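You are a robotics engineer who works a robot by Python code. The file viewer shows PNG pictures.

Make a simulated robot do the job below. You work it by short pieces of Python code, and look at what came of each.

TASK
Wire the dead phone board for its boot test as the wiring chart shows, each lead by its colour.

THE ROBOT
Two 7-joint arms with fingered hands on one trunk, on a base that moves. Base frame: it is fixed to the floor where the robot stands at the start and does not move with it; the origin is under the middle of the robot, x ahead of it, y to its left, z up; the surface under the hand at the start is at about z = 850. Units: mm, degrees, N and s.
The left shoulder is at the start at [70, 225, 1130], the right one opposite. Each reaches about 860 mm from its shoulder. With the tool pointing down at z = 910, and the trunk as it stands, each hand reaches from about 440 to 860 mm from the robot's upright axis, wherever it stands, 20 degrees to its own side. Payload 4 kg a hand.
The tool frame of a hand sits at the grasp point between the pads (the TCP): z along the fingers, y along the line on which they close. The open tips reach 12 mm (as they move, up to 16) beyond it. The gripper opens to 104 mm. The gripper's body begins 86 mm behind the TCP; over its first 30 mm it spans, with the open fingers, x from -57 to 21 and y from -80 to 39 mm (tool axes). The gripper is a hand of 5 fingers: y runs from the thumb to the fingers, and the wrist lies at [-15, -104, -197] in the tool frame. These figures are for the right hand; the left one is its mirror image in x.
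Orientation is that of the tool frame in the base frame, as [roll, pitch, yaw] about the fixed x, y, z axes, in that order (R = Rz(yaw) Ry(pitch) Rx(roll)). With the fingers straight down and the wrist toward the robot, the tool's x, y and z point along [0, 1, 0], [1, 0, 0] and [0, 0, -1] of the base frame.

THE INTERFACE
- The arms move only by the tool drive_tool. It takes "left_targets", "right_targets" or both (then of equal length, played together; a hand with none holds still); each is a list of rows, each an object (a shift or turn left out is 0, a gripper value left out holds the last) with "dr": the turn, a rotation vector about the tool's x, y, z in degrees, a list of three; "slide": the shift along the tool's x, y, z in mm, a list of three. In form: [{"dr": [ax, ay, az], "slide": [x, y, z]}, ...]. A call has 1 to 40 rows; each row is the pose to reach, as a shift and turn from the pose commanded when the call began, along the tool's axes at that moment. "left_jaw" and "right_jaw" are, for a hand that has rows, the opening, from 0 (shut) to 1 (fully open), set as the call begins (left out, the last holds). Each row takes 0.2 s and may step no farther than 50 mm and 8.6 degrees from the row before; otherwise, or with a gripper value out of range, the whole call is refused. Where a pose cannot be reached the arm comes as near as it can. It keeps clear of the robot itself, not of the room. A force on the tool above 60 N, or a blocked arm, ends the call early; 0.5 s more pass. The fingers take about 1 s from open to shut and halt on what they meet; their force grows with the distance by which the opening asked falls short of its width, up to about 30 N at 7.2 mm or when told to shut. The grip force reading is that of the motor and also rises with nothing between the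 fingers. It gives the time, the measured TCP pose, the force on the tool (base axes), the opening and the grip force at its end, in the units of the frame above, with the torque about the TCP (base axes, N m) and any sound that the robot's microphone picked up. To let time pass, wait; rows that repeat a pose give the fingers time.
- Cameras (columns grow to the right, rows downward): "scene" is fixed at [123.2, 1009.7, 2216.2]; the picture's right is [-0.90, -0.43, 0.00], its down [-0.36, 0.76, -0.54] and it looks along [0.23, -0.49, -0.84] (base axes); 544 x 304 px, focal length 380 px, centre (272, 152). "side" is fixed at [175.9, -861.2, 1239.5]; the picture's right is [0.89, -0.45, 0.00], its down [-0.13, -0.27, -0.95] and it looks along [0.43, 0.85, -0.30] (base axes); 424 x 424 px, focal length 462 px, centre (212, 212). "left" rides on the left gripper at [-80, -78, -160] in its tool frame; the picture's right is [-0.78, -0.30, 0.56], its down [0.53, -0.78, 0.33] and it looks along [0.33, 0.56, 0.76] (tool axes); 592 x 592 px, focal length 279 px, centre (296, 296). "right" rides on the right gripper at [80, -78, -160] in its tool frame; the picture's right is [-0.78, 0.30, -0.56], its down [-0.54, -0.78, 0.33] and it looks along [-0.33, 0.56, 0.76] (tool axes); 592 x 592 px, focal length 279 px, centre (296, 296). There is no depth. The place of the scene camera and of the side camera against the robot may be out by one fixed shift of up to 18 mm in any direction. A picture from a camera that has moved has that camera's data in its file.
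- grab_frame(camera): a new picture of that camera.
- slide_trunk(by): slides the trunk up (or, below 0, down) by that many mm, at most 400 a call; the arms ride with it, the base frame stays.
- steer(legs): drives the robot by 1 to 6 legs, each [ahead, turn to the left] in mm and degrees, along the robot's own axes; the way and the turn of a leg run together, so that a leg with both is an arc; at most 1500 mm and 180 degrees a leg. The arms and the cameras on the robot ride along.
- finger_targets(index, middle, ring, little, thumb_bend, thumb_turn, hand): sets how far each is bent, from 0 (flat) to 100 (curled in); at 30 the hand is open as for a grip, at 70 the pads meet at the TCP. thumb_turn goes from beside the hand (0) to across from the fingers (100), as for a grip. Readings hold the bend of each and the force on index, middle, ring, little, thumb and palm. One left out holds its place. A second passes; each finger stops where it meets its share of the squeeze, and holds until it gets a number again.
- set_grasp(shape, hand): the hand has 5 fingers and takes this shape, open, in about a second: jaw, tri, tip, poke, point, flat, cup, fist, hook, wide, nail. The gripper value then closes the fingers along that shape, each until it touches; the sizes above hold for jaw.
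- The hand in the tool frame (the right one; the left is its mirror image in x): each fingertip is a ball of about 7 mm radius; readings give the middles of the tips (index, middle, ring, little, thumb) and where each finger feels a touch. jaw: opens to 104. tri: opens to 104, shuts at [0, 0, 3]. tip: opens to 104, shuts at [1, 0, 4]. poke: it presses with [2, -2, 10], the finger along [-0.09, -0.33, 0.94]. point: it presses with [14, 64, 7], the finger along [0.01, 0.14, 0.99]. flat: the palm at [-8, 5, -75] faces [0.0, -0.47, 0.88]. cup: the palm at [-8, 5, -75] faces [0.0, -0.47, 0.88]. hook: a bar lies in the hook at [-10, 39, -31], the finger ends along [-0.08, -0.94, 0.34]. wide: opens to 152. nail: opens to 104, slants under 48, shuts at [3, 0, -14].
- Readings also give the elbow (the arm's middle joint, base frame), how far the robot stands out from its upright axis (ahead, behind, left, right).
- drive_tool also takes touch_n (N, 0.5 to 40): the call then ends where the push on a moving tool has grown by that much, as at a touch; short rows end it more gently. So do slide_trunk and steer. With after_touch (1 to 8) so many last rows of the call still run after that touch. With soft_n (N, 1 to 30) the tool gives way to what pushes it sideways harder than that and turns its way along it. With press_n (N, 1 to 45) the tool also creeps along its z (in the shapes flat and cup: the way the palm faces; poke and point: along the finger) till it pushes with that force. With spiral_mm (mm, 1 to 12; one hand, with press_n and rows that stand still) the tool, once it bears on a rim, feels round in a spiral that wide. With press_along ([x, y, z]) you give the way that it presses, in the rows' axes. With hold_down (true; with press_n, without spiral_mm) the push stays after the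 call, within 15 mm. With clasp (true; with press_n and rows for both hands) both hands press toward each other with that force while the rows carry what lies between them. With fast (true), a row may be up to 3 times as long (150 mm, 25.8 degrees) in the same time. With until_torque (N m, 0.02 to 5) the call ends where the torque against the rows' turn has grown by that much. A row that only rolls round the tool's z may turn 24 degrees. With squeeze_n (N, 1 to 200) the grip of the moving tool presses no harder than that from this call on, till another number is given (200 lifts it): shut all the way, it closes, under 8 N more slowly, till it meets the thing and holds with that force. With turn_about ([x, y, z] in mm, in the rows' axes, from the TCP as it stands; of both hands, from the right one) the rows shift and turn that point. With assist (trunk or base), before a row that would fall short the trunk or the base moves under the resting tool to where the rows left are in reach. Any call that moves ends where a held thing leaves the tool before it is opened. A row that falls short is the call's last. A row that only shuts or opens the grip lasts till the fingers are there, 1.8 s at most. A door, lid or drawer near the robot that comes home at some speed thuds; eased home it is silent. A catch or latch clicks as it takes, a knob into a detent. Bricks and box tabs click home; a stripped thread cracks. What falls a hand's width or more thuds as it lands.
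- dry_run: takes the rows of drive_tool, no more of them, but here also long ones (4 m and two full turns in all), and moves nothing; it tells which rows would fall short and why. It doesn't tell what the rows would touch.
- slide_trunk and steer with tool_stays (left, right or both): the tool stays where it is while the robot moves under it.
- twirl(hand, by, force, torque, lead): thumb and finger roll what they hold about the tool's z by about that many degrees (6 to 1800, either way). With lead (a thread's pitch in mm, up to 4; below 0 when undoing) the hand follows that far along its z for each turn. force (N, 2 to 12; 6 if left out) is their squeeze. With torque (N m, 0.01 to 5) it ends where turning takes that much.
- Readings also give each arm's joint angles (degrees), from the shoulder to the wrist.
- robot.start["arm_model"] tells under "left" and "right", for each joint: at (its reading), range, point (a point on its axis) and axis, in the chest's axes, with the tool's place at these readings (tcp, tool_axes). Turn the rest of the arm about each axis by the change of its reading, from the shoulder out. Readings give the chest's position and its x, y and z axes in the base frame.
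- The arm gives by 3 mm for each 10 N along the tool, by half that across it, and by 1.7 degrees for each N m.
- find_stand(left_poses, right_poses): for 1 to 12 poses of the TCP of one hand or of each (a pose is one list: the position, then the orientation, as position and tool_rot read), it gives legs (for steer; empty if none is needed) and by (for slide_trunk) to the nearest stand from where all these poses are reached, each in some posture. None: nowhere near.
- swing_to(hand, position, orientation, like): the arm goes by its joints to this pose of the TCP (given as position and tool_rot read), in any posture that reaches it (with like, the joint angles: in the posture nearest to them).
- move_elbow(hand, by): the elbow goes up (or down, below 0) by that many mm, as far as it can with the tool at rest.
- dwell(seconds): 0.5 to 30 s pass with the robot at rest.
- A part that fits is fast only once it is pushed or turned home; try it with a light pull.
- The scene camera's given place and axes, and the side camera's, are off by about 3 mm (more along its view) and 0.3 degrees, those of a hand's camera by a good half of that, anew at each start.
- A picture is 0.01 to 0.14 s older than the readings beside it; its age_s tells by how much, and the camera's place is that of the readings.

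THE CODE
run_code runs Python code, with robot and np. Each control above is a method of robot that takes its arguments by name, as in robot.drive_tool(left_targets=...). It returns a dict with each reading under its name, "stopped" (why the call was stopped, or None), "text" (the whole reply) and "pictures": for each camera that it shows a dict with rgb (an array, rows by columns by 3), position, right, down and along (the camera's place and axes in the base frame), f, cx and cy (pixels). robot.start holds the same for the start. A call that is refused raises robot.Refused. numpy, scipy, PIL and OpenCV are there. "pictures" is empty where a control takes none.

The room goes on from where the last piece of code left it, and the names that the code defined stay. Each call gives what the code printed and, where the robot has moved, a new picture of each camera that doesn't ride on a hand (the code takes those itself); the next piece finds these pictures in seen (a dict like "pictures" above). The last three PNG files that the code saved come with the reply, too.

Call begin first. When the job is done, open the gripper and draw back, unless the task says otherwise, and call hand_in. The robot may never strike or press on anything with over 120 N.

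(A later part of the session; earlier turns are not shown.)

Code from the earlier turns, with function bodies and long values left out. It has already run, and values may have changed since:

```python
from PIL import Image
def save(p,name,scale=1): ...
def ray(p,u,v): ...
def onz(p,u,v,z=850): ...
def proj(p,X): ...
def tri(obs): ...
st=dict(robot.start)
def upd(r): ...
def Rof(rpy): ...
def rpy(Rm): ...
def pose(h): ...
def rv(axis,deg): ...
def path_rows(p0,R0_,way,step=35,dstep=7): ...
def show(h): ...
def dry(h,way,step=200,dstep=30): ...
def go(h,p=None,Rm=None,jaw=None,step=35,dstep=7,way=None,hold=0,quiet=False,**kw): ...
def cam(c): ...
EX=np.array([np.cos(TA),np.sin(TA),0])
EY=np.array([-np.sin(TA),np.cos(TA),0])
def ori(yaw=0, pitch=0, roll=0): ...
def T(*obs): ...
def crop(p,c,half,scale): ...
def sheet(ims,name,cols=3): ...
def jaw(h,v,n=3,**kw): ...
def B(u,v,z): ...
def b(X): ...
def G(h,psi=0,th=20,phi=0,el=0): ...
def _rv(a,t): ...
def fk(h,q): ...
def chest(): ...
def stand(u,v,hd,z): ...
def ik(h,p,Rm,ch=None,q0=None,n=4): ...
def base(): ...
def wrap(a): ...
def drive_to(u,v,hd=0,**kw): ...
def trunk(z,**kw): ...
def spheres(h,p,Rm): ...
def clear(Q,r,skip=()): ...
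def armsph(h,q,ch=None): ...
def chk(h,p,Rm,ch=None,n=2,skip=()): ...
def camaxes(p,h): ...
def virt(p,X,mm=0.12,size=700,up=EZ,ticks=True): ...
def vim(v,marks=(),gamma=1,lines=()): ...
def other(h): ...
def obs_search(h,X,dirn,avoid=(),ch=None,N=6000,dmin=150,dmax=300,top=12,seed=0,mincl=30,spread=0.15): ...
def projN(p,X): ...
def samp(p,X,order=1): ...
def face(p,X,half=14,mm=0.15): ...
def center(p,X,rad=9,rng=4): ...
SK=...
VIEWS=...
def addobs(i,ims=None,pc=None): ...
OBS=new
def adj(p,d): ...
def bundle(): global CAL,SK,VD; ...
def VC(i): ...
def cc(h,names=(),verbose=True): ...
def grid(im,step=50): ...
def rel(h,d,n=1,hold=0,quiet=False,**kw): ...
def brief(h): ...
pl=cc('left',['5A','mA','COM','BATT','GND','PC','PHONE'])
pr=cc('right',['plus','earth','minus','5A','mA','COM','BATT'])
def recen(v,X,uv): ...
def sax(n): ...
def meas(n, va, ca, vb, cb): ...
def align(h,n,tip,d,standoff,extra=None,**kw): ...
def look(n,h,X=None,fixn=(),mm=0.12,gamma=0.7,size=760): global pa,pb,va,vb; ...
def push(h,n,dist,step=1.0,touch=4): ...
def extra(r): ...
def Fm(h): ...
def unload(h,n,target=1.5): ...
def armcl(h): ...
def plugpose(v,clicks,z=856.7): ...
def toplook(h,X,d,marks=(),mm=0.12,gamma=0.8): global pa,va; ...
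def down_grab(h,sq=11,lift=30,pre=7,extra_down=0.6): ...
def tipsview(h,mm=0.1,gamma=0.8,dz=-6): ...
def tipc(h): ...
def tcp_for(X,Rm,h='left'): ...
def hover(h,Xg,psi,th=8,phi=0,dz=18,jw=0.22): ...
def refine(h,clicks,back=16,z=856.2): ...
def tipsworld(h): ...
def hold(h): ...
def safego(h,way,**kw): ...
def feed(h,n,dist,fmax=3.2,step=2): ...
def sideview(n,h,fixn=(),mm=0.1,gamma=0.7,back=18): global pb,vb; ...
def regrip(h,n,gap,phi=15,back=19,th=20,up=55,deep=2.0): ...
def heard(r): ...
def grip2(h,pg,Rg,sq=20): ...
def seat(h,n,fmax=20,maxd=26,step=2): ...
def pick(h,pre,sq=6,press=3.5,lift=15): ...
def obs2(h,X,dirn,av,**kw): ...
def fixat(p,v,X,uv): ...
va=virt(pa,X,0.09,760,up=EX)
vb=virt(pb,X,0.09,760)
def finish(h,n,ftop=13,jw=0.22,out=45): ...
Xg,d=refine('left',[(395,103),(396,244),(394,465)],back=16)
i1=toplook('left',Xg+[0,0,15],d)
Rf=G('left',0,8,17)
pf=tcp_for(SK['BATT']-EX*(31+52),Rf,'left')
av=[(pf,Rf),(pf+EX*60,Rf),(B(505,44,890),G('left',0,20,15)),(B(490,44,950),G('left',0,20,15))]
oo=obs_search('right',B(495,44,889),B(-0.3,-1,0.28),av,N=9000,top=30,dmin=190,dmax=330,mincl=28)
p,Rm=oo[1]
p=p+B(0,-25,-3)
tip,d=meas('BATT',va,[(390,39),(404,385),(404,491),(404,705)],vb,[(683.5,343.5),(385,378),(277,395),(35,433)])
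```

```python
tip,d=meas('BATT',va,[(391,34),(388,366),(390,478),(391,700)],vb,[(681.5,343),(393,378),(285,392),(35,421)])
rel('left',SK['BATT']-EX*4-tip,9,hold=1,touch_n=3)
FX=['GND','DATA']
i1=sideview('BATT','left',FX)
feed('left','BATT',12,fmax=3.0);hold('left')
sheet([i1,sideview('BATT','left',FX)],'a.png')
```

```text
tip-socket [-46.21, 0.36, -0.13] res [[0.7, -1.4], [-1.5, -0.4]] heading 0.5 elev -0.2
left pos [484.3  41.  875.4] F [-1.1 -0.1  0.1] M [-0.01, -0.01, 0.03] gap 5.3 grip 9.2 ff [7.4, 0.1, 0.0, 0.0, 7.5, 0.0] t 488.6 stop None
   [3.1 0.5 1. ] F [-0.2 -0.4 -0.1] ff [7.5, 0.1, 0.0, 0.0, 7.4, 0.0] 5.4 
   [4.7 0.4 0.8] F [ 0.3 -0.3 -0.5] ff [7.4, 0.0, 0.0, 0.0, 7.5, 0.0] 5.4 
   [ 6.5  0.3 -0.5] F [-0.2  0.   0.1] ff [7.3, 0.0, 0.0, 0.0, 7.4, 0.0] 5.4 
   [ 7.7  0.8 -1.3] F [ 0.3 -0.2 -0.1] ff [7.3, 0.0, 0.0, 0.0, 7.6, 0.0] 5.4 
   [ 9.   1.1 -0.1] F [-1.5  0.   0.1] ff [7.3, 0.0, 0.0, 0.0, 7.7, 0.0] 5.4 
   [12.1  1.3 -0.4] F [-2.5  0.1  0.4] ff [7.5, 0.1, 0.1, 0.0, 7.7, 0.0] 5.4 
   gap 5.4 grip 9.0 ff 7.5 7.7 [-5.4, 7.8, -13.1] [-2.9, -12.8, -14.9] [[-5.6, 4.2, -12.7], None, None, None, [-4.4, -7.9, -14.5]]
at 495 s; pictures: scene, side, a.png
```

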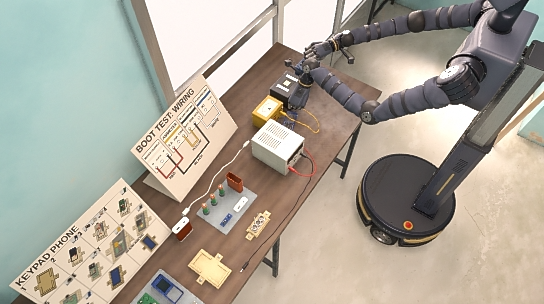

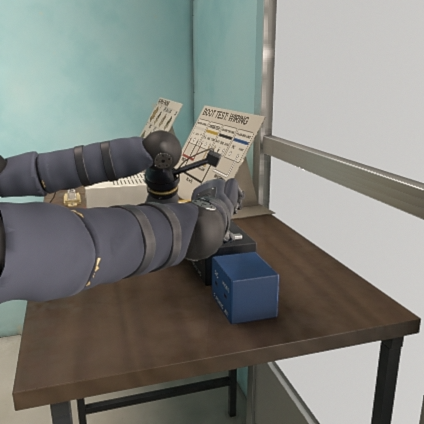

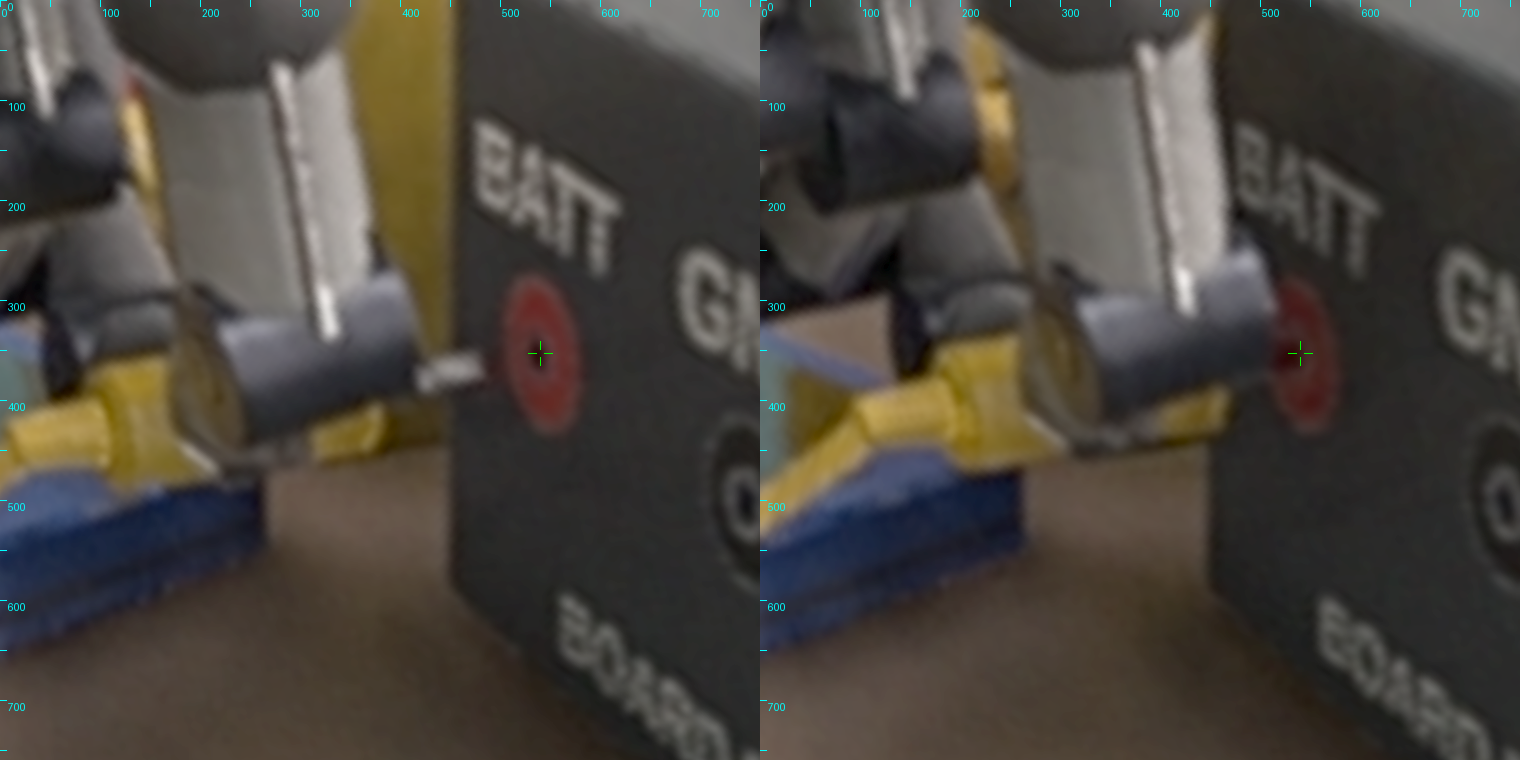

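```python
feed('left','BATT',9,fmax=4.6,step=1.5);hold('left')
rel('left',-EX*2.5,1,hold=2,quiet=True)
jaw('left',0.22,3);brief('left')
pg,Rg=regrip('left','BATT',5,phi=12)
look('BATT','left',fixn=['GND','DATA'],mm=0.12)
```

```text
[ 1.2 -0.8  0.7] F [-3.6  0.1  0.4] ff [7.5, 0.0, 0.0, 0.1, 7.7, 0.1] 5.4 
   [ 3.8 -1.8 -0.4] F [-3.1  0.2 -0.2] ff [7.5, 0.0, 0.0, 0.0, 7.6, 0.1] 5.4 
   [ 3.7 -1.3  1.2] F [-4.   0.  -0.6] ff [7.4, 0.1, 0.0, 0.1, 7.5, 0.0] 5.4 
   [ 3.8 -0.3  0.9] F [-6.1 -0.7  0.4] ff [6.9, 0.0, 0.2, 0.0, 8.0, 0.0] 5.4 
   gap 5.4 grip 8.7 ff 6.9 8.0 [-5.4, 7.8, -13.1] [-2.9, -12.8, -14.9] [[-5.2, 3.3, -12.3], None, None, None, [-2.9, -7.3, -13.8]]
left pos [500.5  42.1 875.7] F [-0.3  0.4  1.2] M [-0.01, 0.01, 0.01] gap 23.2 grip 0.1 ff [0.0, 0.0, 0.0, 0.0, 0.1, 0.0] t 501.2 stop None
left pos [500.8  49.6 917.9] F [-0.1 -0.2  0.3] M [0.05, 0.0, 0.0] gap 22.5 grip 0.1 ff [0.0, 0.0, 0.1, 0.0, 0.0, 0.0] t 507.4 stop None
socket px [379.5 229. ] [513.8 358.2]
at 507 s; pictures: scene, side, a.png
```

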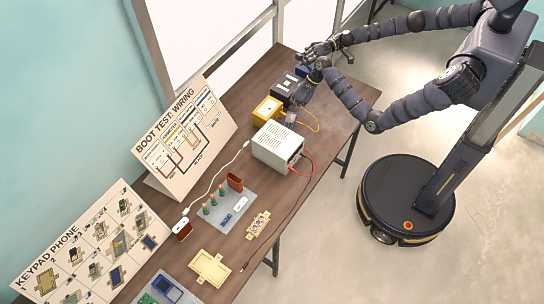

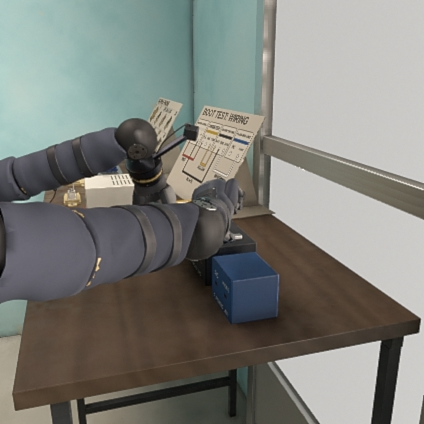

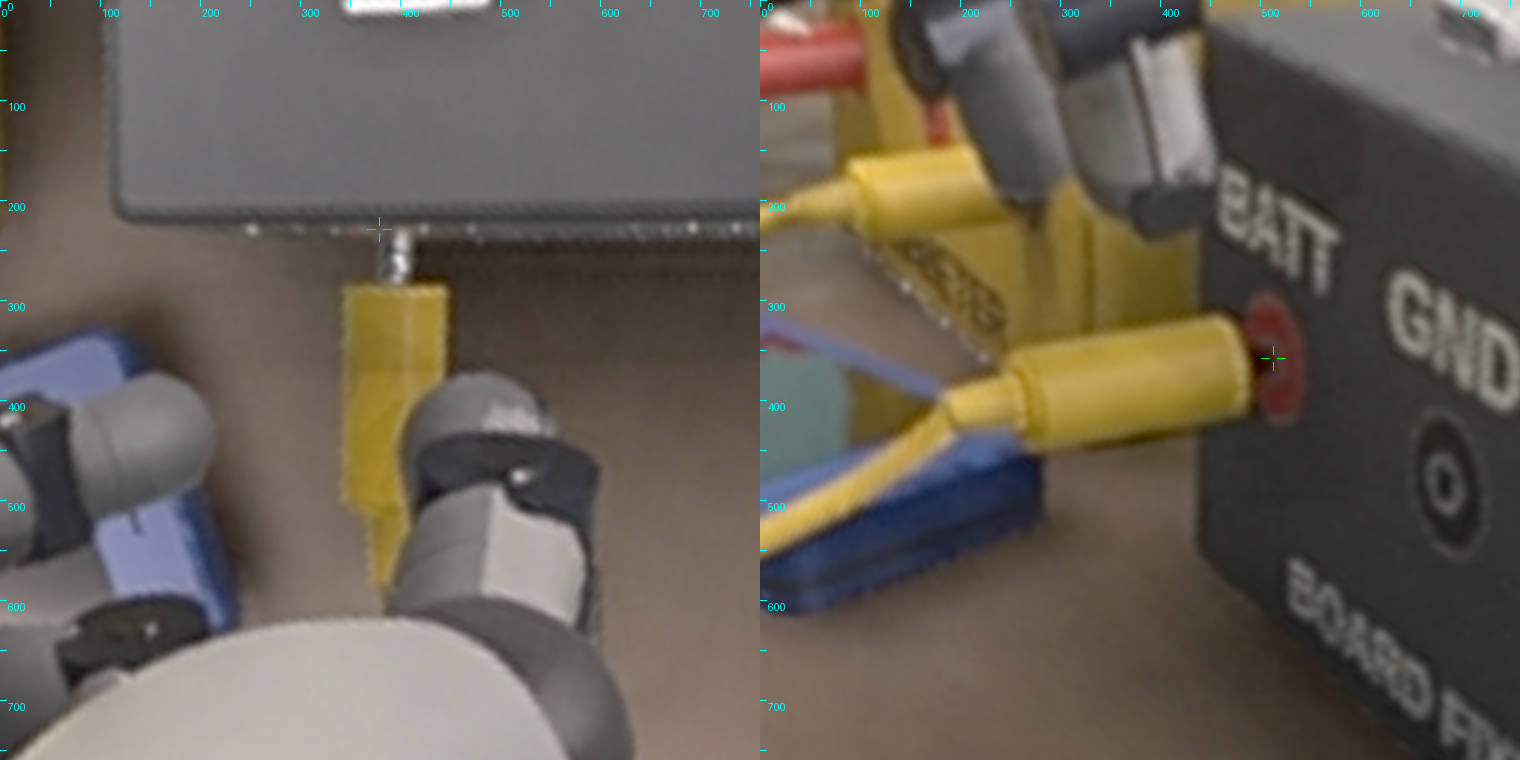

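```python
grip2('left',pg+B(-1.5,-1.0,0),Rg)
ok=seat('left','BATT')
if ok: finish('left','BATT')
look('BATT','left',fixn=['GND','DATA'],mm=0.12)
```

```text
left pos [498.2  41.9 891.7] F [-0.4 -0.3  0. ] M [0.0, 0.02, -0.02] gap 22.5 grip 0.0 ff [0.0, 0.0, 0.0, 0.0, 0.0, 0.1] t 509.1 stop None
left pos [497.   42.3 892. ] F [ 0.8 -0.1 -0.4] M [0.01, -0.01, 0.01] gap 8.0 grip 20.2 ff [17.3, 0.0, 0.1, 0.0, 17.8, 0.0] t 512.1 stop None
   gap 8.0 grip 20.2 ff 17.3 17.8 [-1.4, 10.8, 2.7] [-0.3, -9.6, 3.0] [[-0.7, 6.7, 3.9], None, None, None, [0.1, -4.8, 3.4]]
   [ 1.   1.3 -1.5] F [-3.1 -0.4  0.9] ff [17.3, 0.1, 0.1, 0.0, 18.2, 0.0] 7.9 [] 
   [ 1.4  1.4 -1.5] F [-6.2 -0.4  0.3] ff [17.4, 0.0, 0.1, 0.0, 18.9, 0.1] 7.9 [] 
   [ 2.9  1.3 -0.4] F [-9.2 -0.3  0.8] ff [17.9, 0.0, 0.0, 0.0, 18.7, 0.0] 7.9 [] 
   [ 3.   1.5 -1.6] F [-12.2  -0.5   1.1] ff [17.8, 0.0, 0.1, 0.0, 19.1, 0.0] 7.9 [] 
   [ 4.   1.1 -0.6] F [-12.2  -0.7   0.6] ff [17.7, 0.1, 0.0, 0.1, 18.8, 0.1] 7.9 [] 
   [ 8.5  1.  -1. ] F [-8.9 -0.4 -0.1] ff [17.5, 0.1, 0.0, 0.1, 18.5, 0.0] 7.9 ['heard: snap'] 
   after [ 8.9  1.  -0.9] [-12.9  -1.3   0.1] []
   pull [-4.5 -0.7 -0.8] []
   pull [-0.4 -1.1  0.1] []
   pull [ 2.3 -1.3  0.1] []
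left pos [501.7  42.9 890.8] F [ 0.2  0.2 -0.7] M [-0.01, 0.02, 0.01] gap 23.9 grip 0.1 ff [0.1, 0.1, 0.0, 0.0, 0.0, 0.1] t 524.9 stop None
left pos [494.   52.2 934.8] F [ 0.1  0.4 -0.2] M [-0.03, 0.01, -0.01] gap 23.9 grip 0.0 ff [0.0, 0.0, 0.1, 0.0, 0.1, 0.1] t 527.2 stop None
socket px [379.5 229.2] [513.8 358.2]
at 527 s; pictures: scene, side, a.png
```

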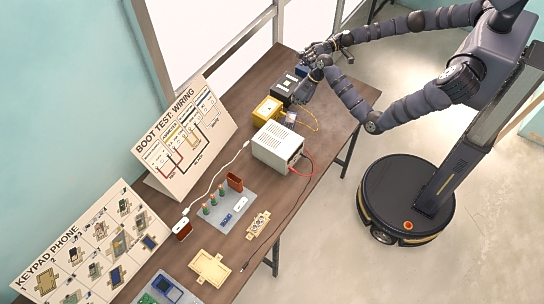

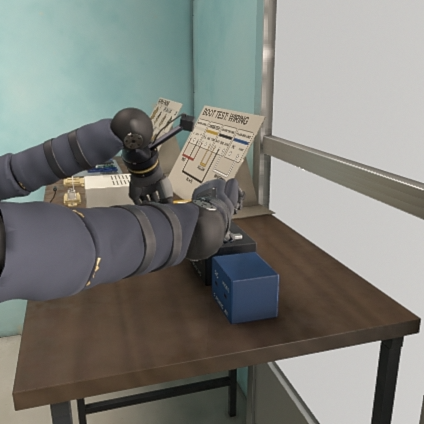

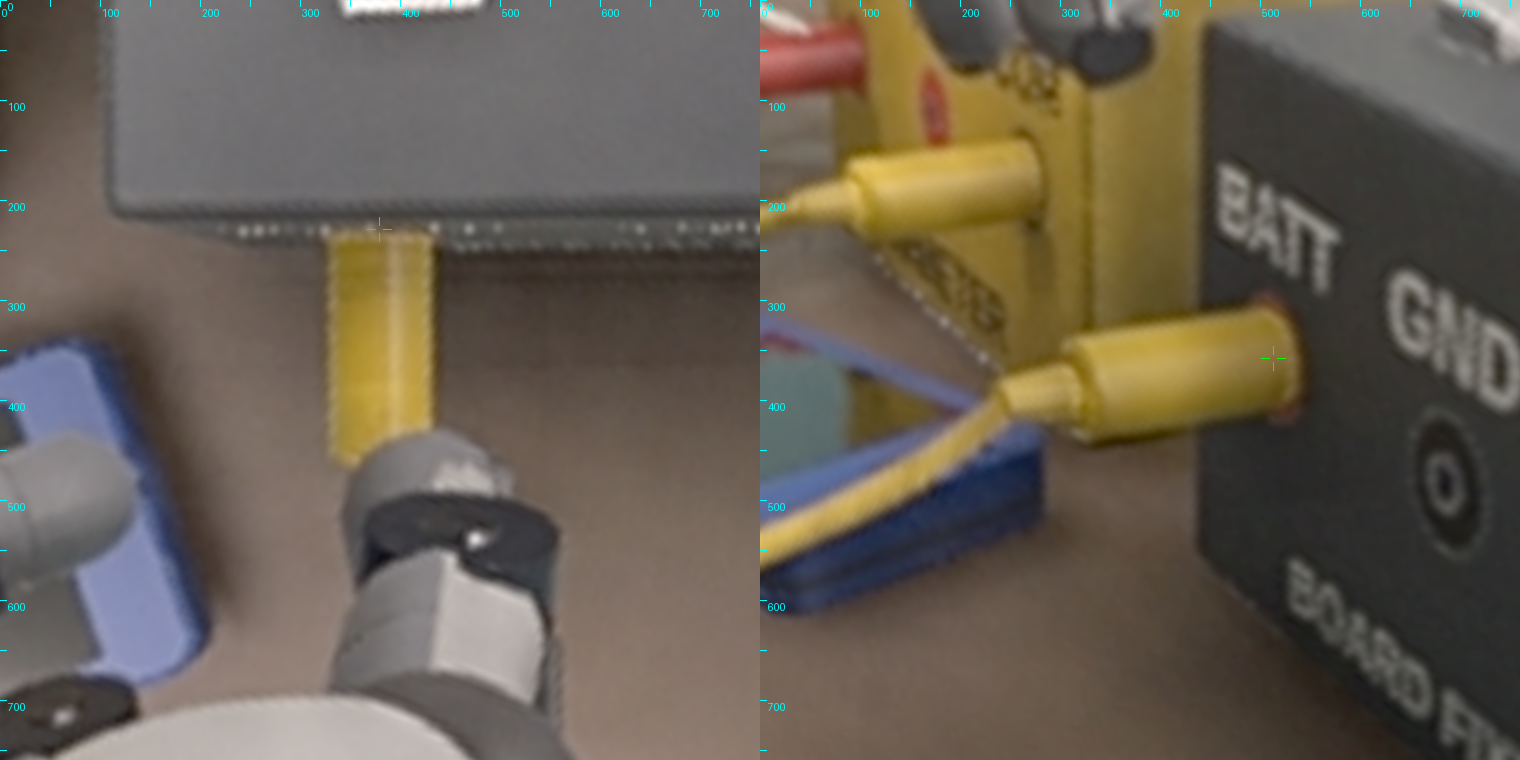

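```python
safego('left',[(B(440,80,1020),G('left',-10,15,5)),(B(330,200,1100),G('left',-80,10,0))])
p,Rm=pose('right')
ims=[]
safego('right',[(p+B(-70,0,0),Rm)])
oo=obs_search('right',SK['DATA'],B(-1,-0.15,0.25),[pose('left')],N=6000,top=20,dmin=110,dmax=200,mincl=25)
```

```text
left pos [358.3, 142.9, 1100.8] rot [-180.0, 10.3, 90.6] F [0.4, -0.3, -0.5] gap 23.9 grip 0.0 ff [0.0, 0.0, 0.0, 0.0, 0.1, 0.0] q [6.9, 47.8, 25.7, 116.5, 55.0, -94.7, 18.5] elb [24.5, 234.5, 1089.9] t 530.4 stop None
   err [-0.4  0.7  0.8] 0.4
   armcl (263.4, 'table', 0)
right pos [459.7, -184.1, 978.9] rot [134.4, 25.0, 144.9] F [-0.2, 0.2, -0.3] gap 29.0 grip 0.1 ff [0.0, 0.1, 0.0, 0.0, 0.1, 0.0] q [50.7, 15.8, -75.3, 73.2, -21.6, 6.3, 48.9] elb [101.9, -557.6, 1100.6] t 532.0 stop None
   err [ 1.2  0.4 -1. ] 0.1
   armcl (141.2, 'table', 4)
225 tcp [ 547.2 -102.9  976.9] rpy [118.8  18.4  96.8] {'q': array([ 44.,  -3., -77.,  57., -71., -45.,  99.]), 'err': 0.0, 'margin': 20, 'elb': array([ 173., -429., 1070.]), 'wr': array([ 337., -179.,  985.])} cl 27 80.8 cam [354.5 -77.7 959.9] [-194.3   77.7]
226 tcp [560.5 -53.5 983.9] rpy [121.5  29.8 113. ] {'q': array([ 52.,  -5., -81.,  49., -81., -29., 106.]), 'err': 0.0, 'margin': 18, 'elb': array([ 198., -414., 1100.]), 'wr': array([ 376., -178., 1003.])} cl 29 105.3 cam [369.3 -83.2 958.8] [-178.4  114.7]
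240 tcp [532.1 -46.2 990.9] rpy [107.6  14.7 104.2] {'q': array([ 48., -10., -86.,  42., -91., -50., 128.]), 'err': 0.1, 'margin': 13, 'elb': array([ 179., -389., 1085.]), 'wr': array([ 341., -157.,  956.])} cl 30 56.8 cam [342.4 -52.4 945.3] [-132.7  189.4]
at 532 s; pictures: scene, side
```

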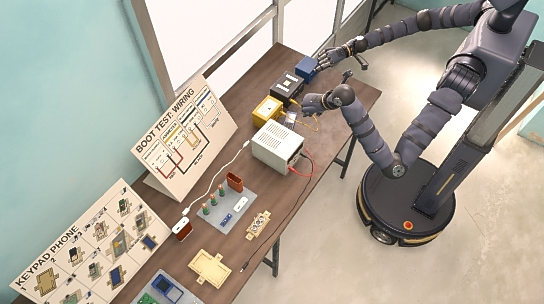

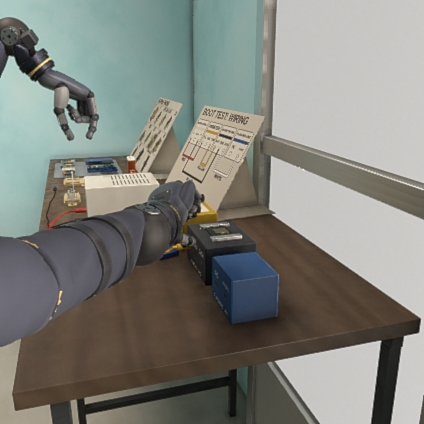

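```python
p,Rm=oo[1];p=p+B(0,0,6)
safego('right',[(p+B(-40,-20,15),Rm),(p,Rm)])
raw1=cam('right')
safego('right',[(p+B(0,-125,-4),Rm)])
raw2=cam('right')
k=len(VIEWS)
VIEWS+=[('right',raw1,['GND','DATA','PC','PHONE']),('right',raw2,['GND','DATA','PC','PHONE'])]
ims=[]
for i in(k,k+1):
    h,p_,nm=VIEWS[i];q=adj(p_,CAL[h]);nm2=[]
    for n in nm:
        uv=proj(q,SK[n]);X,c=center(q,SK[n],rng=3) if (10<uv[0]<580 and 10<uv[1]<580) else (None,9)
        print(i,n,uv,c,None if X is None else b(X-SK[n]))
        if c<0.3: OBS.append((i,n,proj(q,X),c))
        if X is not None and n!='GND':
            im=Image.fromarray((255*(face(q,X,12,0.05)/255.)**0.6).astype(np.uint8));ims.append(grid(im,20))
sheet(ims,'a.png',3);bundle();save(raw2,'r.png',1.5)
```

```text
right pos [543.0, -146.2, 990.1] rot [121.3, 29.9, 113.0] F [0.0, -0.2, 0.0] gap 29.0 grip 0.1 ff [0.0, 0.0, 0.1, 0.0, 0.0, 0.1] q [51.5, -4.4, -79.8, 50.5, -79.8, -28.5, 103.5] elb [124.1, -447.6, 1098.5] t 534.8 stop None
   err [-0.8  0.   0.2] 0.2
   armcl (107.2, 'table', 4)
right pos [522.1, -267.5, 986.4] rot [121.4, 30.0, 113.0] F [0.6, 0.1, 0.0] gap 29.0 grip 0.0 ff [0.1, 0.1, 0.0, 0.1, 0.0, 0.0] q [51.6, 16.2, -82.6, 68.9, -79.3, -28.8, 107.7] elb [100.5, -560.5, 1104.3] t 536.2 stop None
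   err [-0.8  2.   0.5] 0.2
   armcl (103.8, 'table', 4)
7 GND [ 74.3 347.2] 0.10331864471278156 [-0.  -1.2  0.6]
7 DATA [ 99.8 426.4] 0.01389748659533995 [ 0.  -1.1  0.7]
7 PC [173.9 656.3] 9 None
7 PHONE [228.8 826.2] 9 None
8 GND [ 32.2 184.8] 0.19183722944420945 [-0.  -0.8 -0.9]
8 DATA [ 48.9 234.1] 0.028100920781784673 [ 0.  -0.7 -0.8]
8 PC [ 93.9 366.9] 0.02347062020734835 [ 0.  -0.3 -0.8]
8 PHONE [124.3 456.2] 0.016516311913285776 [ 0.  -0.3 -0.7]
rms px 0.032862633330671694
left [-1.08, 0.26, 2.24, 0.1, -0.02, 0.2]
right [-0.25, -1.65, 2.22, 0.18, 0.02, 0.23]
plus [334.5 346.  893.4]
earth [333.6 304.  893.4]
minus [332.7 262.2 893.4]
5A [524.6 210.4 888.5]
mA [524.7 168.1 888.5]
COM [524.8 126.2 888.5]
BATT [524.8  43.3 888.6]
GND [524.6   1.4 888.6]
DATA [524.5 -43.5 888.7]
PC [ 524.2 -137.3  888.7]
PHONE [ 524.2 -185.   888.7]
[[-0.3, 0.15, -0.28, 0.08, -0.02, -0.04], [-0.22, -0.12, 0.37, 0.02, 0.0, 0.01], [0.13, -0.32, 0.19, 0.08, -0.01, 0.06], [0.13, 0.36, -0.31, -0.06, -0.1, -0.03], [0.06, -0.2, -0.04, 0.06, 0.07, 0.02], [0.06, 0.17, 0.16, -0.13, 0.02, 0.06], [0.09, 0.09, 0.13, -0.01, 0.04, -0.01], [-0.59, -0.16, -0.08, -0.0, -0.07, 0.07], [0.43, -0.07, 0.02, 0.06, 0.05, 0.03]]
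at 536 s; pictures: scene, side, a.png, r.png
```

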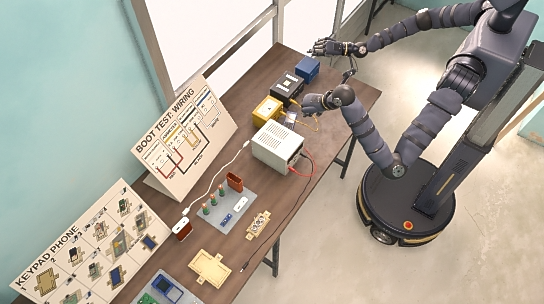

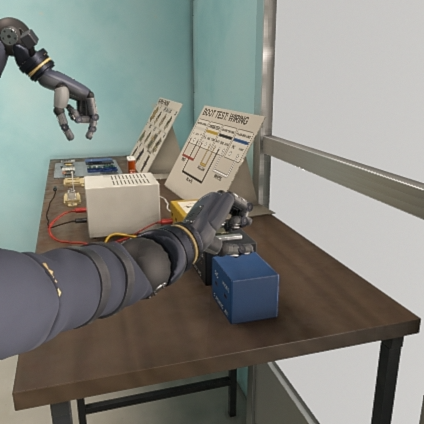

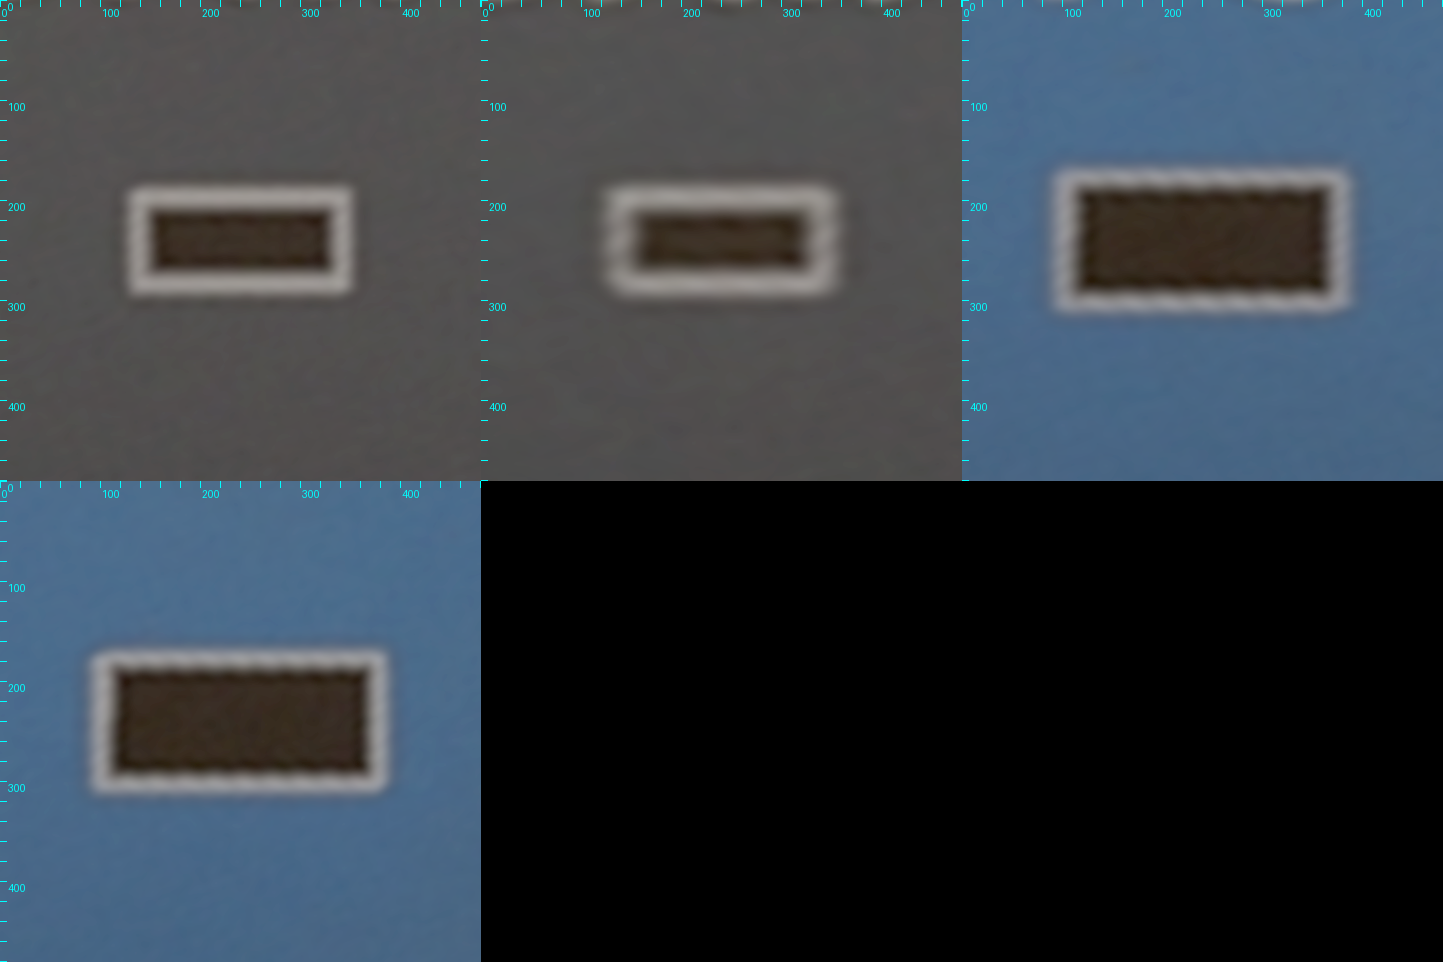

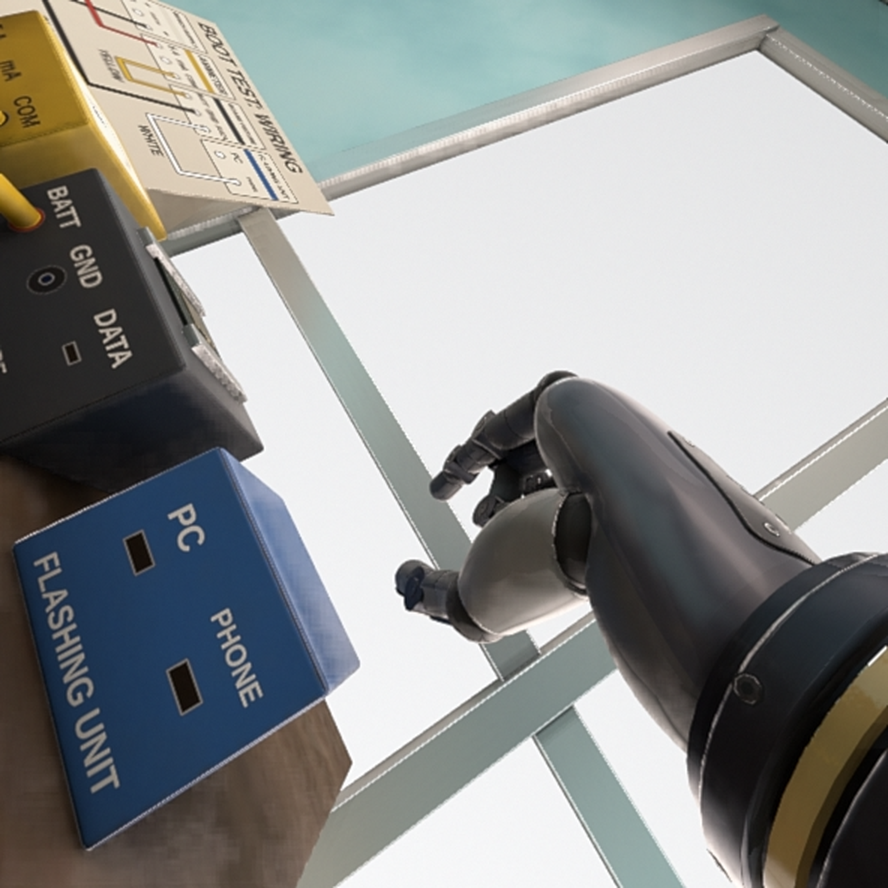

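```python
p,Rm=pose('right')
safego('right',[(p+B(-60,-40,70),Rm),(B(330,-430,1150),ori(0,25))])
trunk(1340)
show('left');show('right')
drive_to(-110,560,0)
show('left');show('right')
pl=cc('left');pr=cc('right');save(pl,'l.png',2);save(pr,'r.png',2)
```

```text
right hand would fall short: row 3 (row 3: joint 4 at its end (1 is at the shoulder); short by 46.0 mm and 9.0 degrees; the last pose is in reach with the trunk moved by 100.0 mm; with assist the robot looks for a place from which the rows are in reach)
right fingertips at the last pose, as now bent (base frame): [[275.0, -484.0, 1155.0], [230.0, -486.0, 1190.0], [221.0, -501.0, 1196.0], [215.0, -511.0, 1202.0], [234.0, -477.0, 1136.0]]
Traceback (most recent call last):
  File "code96", line 3, in <module>
    safego('right',[(p+B(-60,-40,70),Rm),(B(330,-430,1150),ori(0,25))])
    ~~~~~~^^^^^^^^^^^^^^^^^^^^^^^^^^^^^^^^^^^^^^^^^^^^^^^^^^^^^^^^^^^^^
  File "code48", line 5, in safego
    if not t.startswith('every row'): print(t);raise RuntimeError('short')
                                               ^^^^^^^^^^^^^^^^^^^^^^^^^^^
RuntimeError: short
at 536 s; pictures: scene, side
```

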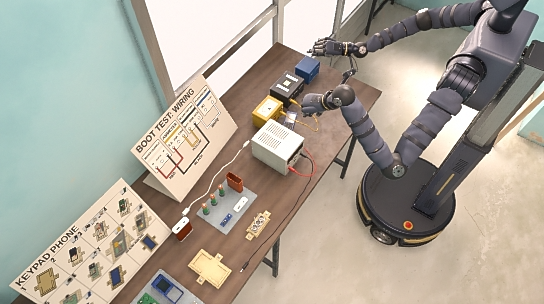

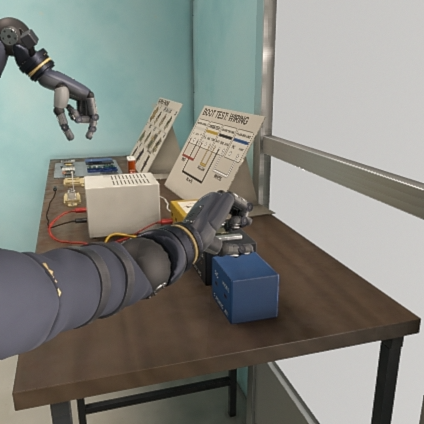

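```python
p,Rm=pose('right')
safego('right',[(p+B(-60,-40,70),Rm),(B(410,-400,1090),ori(0,25))])
safego('left',[(B(380,0,1100),G('left',-85,10,-10))])
trunk(1350)
print(st['stands out'])
drive_to(-110,560,0)
show('left');show('right')
pl=cc('left');pr=cc('right');save(pl,'l.png',2);save(pr,'r.png',2)
```

```text
right pos [337.6, -463.7, 1090.1] rot [155.4, -0.1, 80.6] F [0.4, 0.1, -0.3] gap 29.0 grip 0.1 ff [0.0, 0.0, 0.0, 0.1, 0.0, 0.0] q [57.5, 51.2, -69.9, 130.3, 11.7, -79.8, 75.4] elb [10.3, -723.3, 1188.2] t 539.2 stop None
   err [ 0.  -0.9  0.1] 0.5
   armcl (345.2, 'table', 4)
left pos [373.6, -64.9, 1099.0] rot [169.8, 9.6, 83.2] F [0.0, 0.2, -0.1] gap 23.9 grip 0.1 ff [0.1, 0.0, 0.0, 0.0, 0.0, 0.0] q [22.4, 35.2, -9.1, 130.3, 30.5, -93.1, 37.4] elb [90.1, 164.1, 1058.6] t 541.0 stop None
   err [-1.1 -1.5 -1. ] 0.5
   armcl (188.6, 'table', 0)
trunk [-130.7 -238.4    0.  1349.4] None
[575.0, 270.0, 488.0, 542.0]
legs [[0.0, 88.48977086501543], [798.6976026339826, 0.0], [0.0, -88.51724467638444]] base [-102.4  556.9   -0.4 1351. ] None
left pos [532.2, 712.3, 1149.5] rot [169.7, 9.5, 82.7] F [0.3, 0.3, 0.3] gap 23.9 grip 0.0 ff [0.0, 0.0, 0.0, 0.0, 0.0, 0.1] q [22.3, 35.0, -8.7, 130.3, 30.6, -93.3, 37.1] elb [247.5, 940.9, 1106.0] t 554.4 stop None
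right pos [494.4, 312.0, 1138.5] rot [155.2, -0.2, 79.7] F [-0.4, 0.5, -0.2] gap 29.0 grip 0.1 ff [0.1, 0.0, 0.1, 0.1, 0.0, 0.0] q [58.3, 51.0, -70.6, 130.3, 11.5, -80.6, 76.0] elb [165.9, 56.5, 1236.9] t 554.4 stop None
at 554 s; pictures: scene, side, l.png, r.png
```

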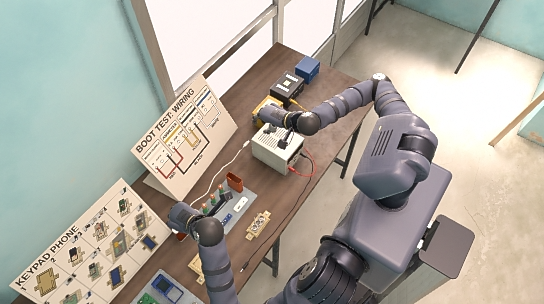

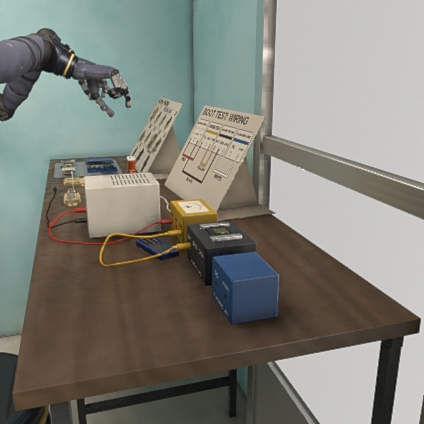

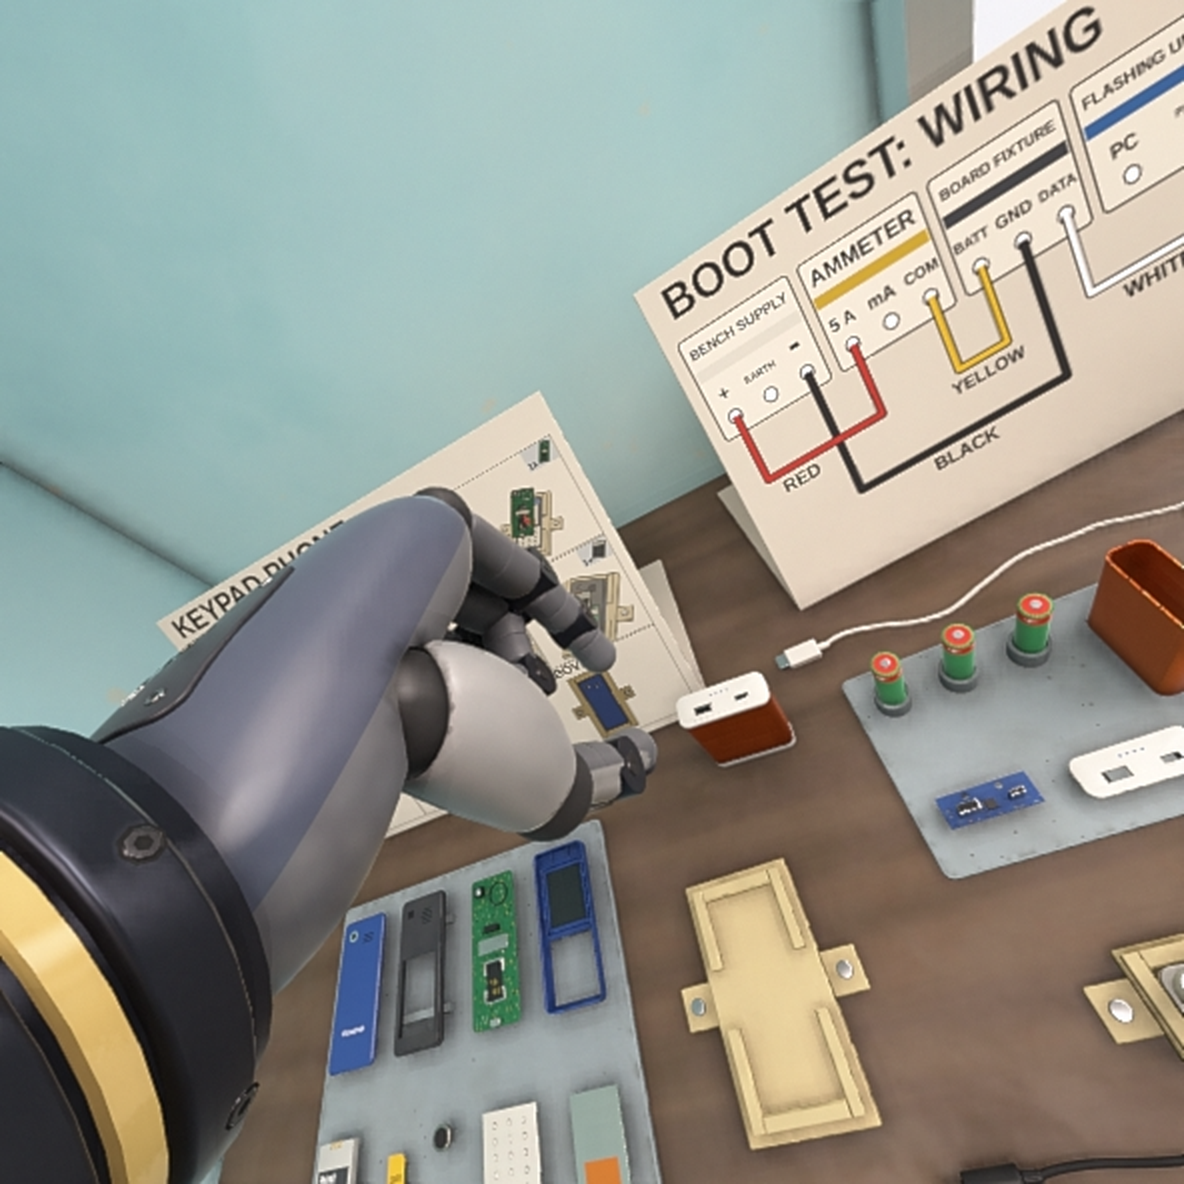

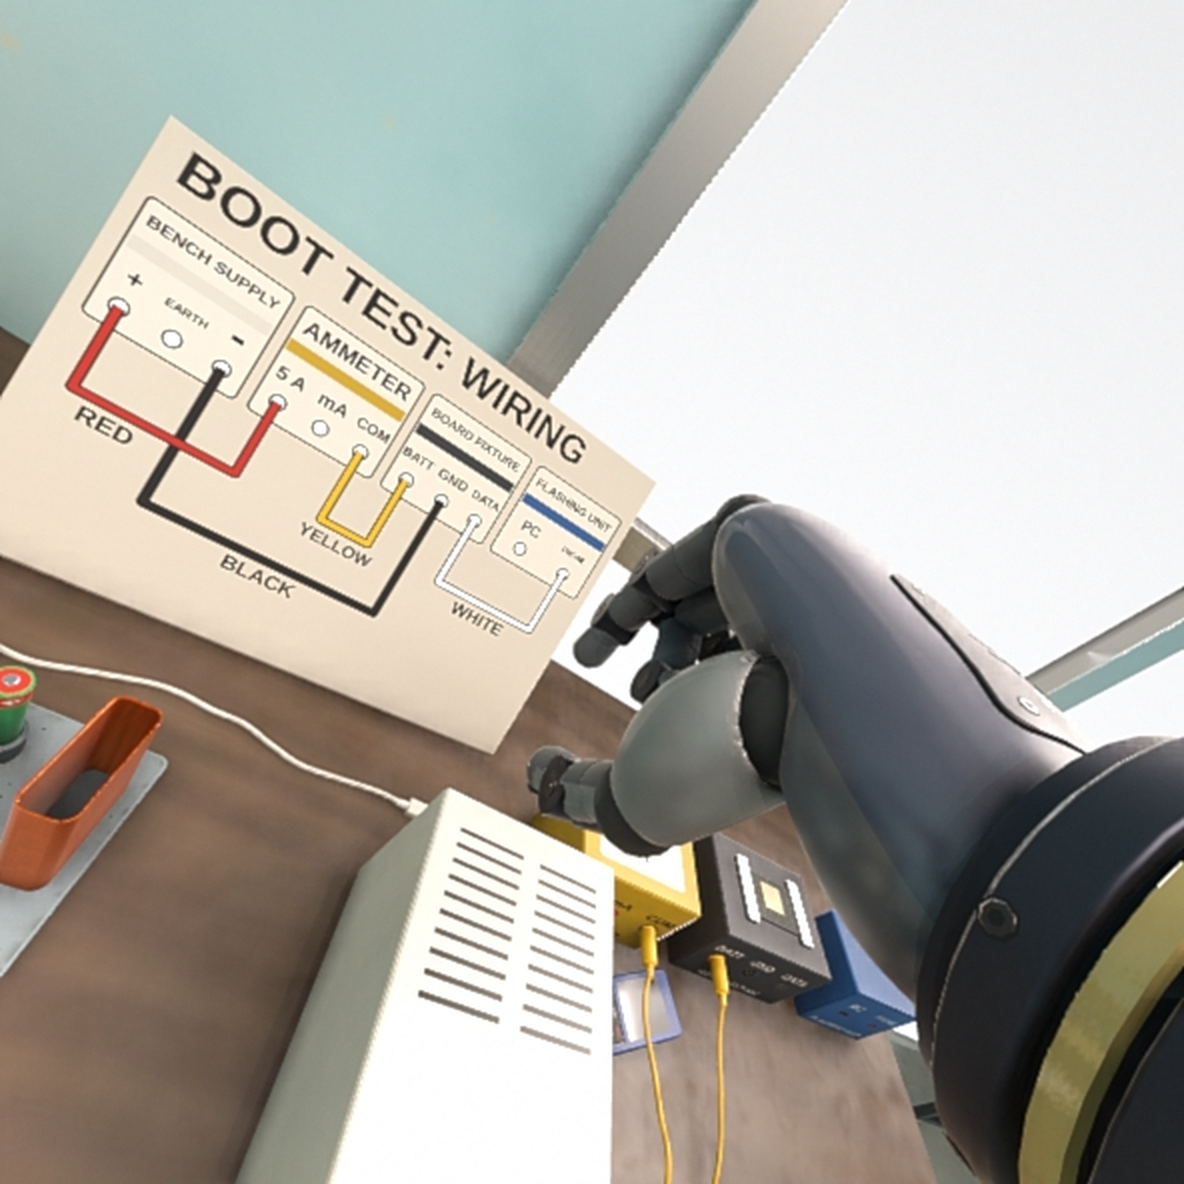

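```python
pl1=pl
safego('left',[(B(520,765,1040),G('left',-90,8,0))])
pl2=cc('left');save(pl2,'l.png',2)
sheet([grid(vim(virt(p_,B(563,718,854),0.1,760,up=EY),gamma=1.3)) for p_ in(pl1,pl2)],'a.png')
```

```text
left pos [640.2, 668.7, 1040.4] rot [179.9, 8.2, 80.5] F [0.0, 0.5, -0.9] gap 23.9 grip 0.0 ff [0.0, 0.0, 0.0, 0.0, 0.0, 0.0] q [33.9, 25.1, -21.4, 94.3, 28.0, -79.6, 25.8] elb [301.3, 876.8, 1110.5] t 556.0 stop None
   err [-0.1  1.1  0.4] 0.3
   armcl (198.7, 'table', 0)
at 556 s; pictures: scene, side, l.png, a.png
```

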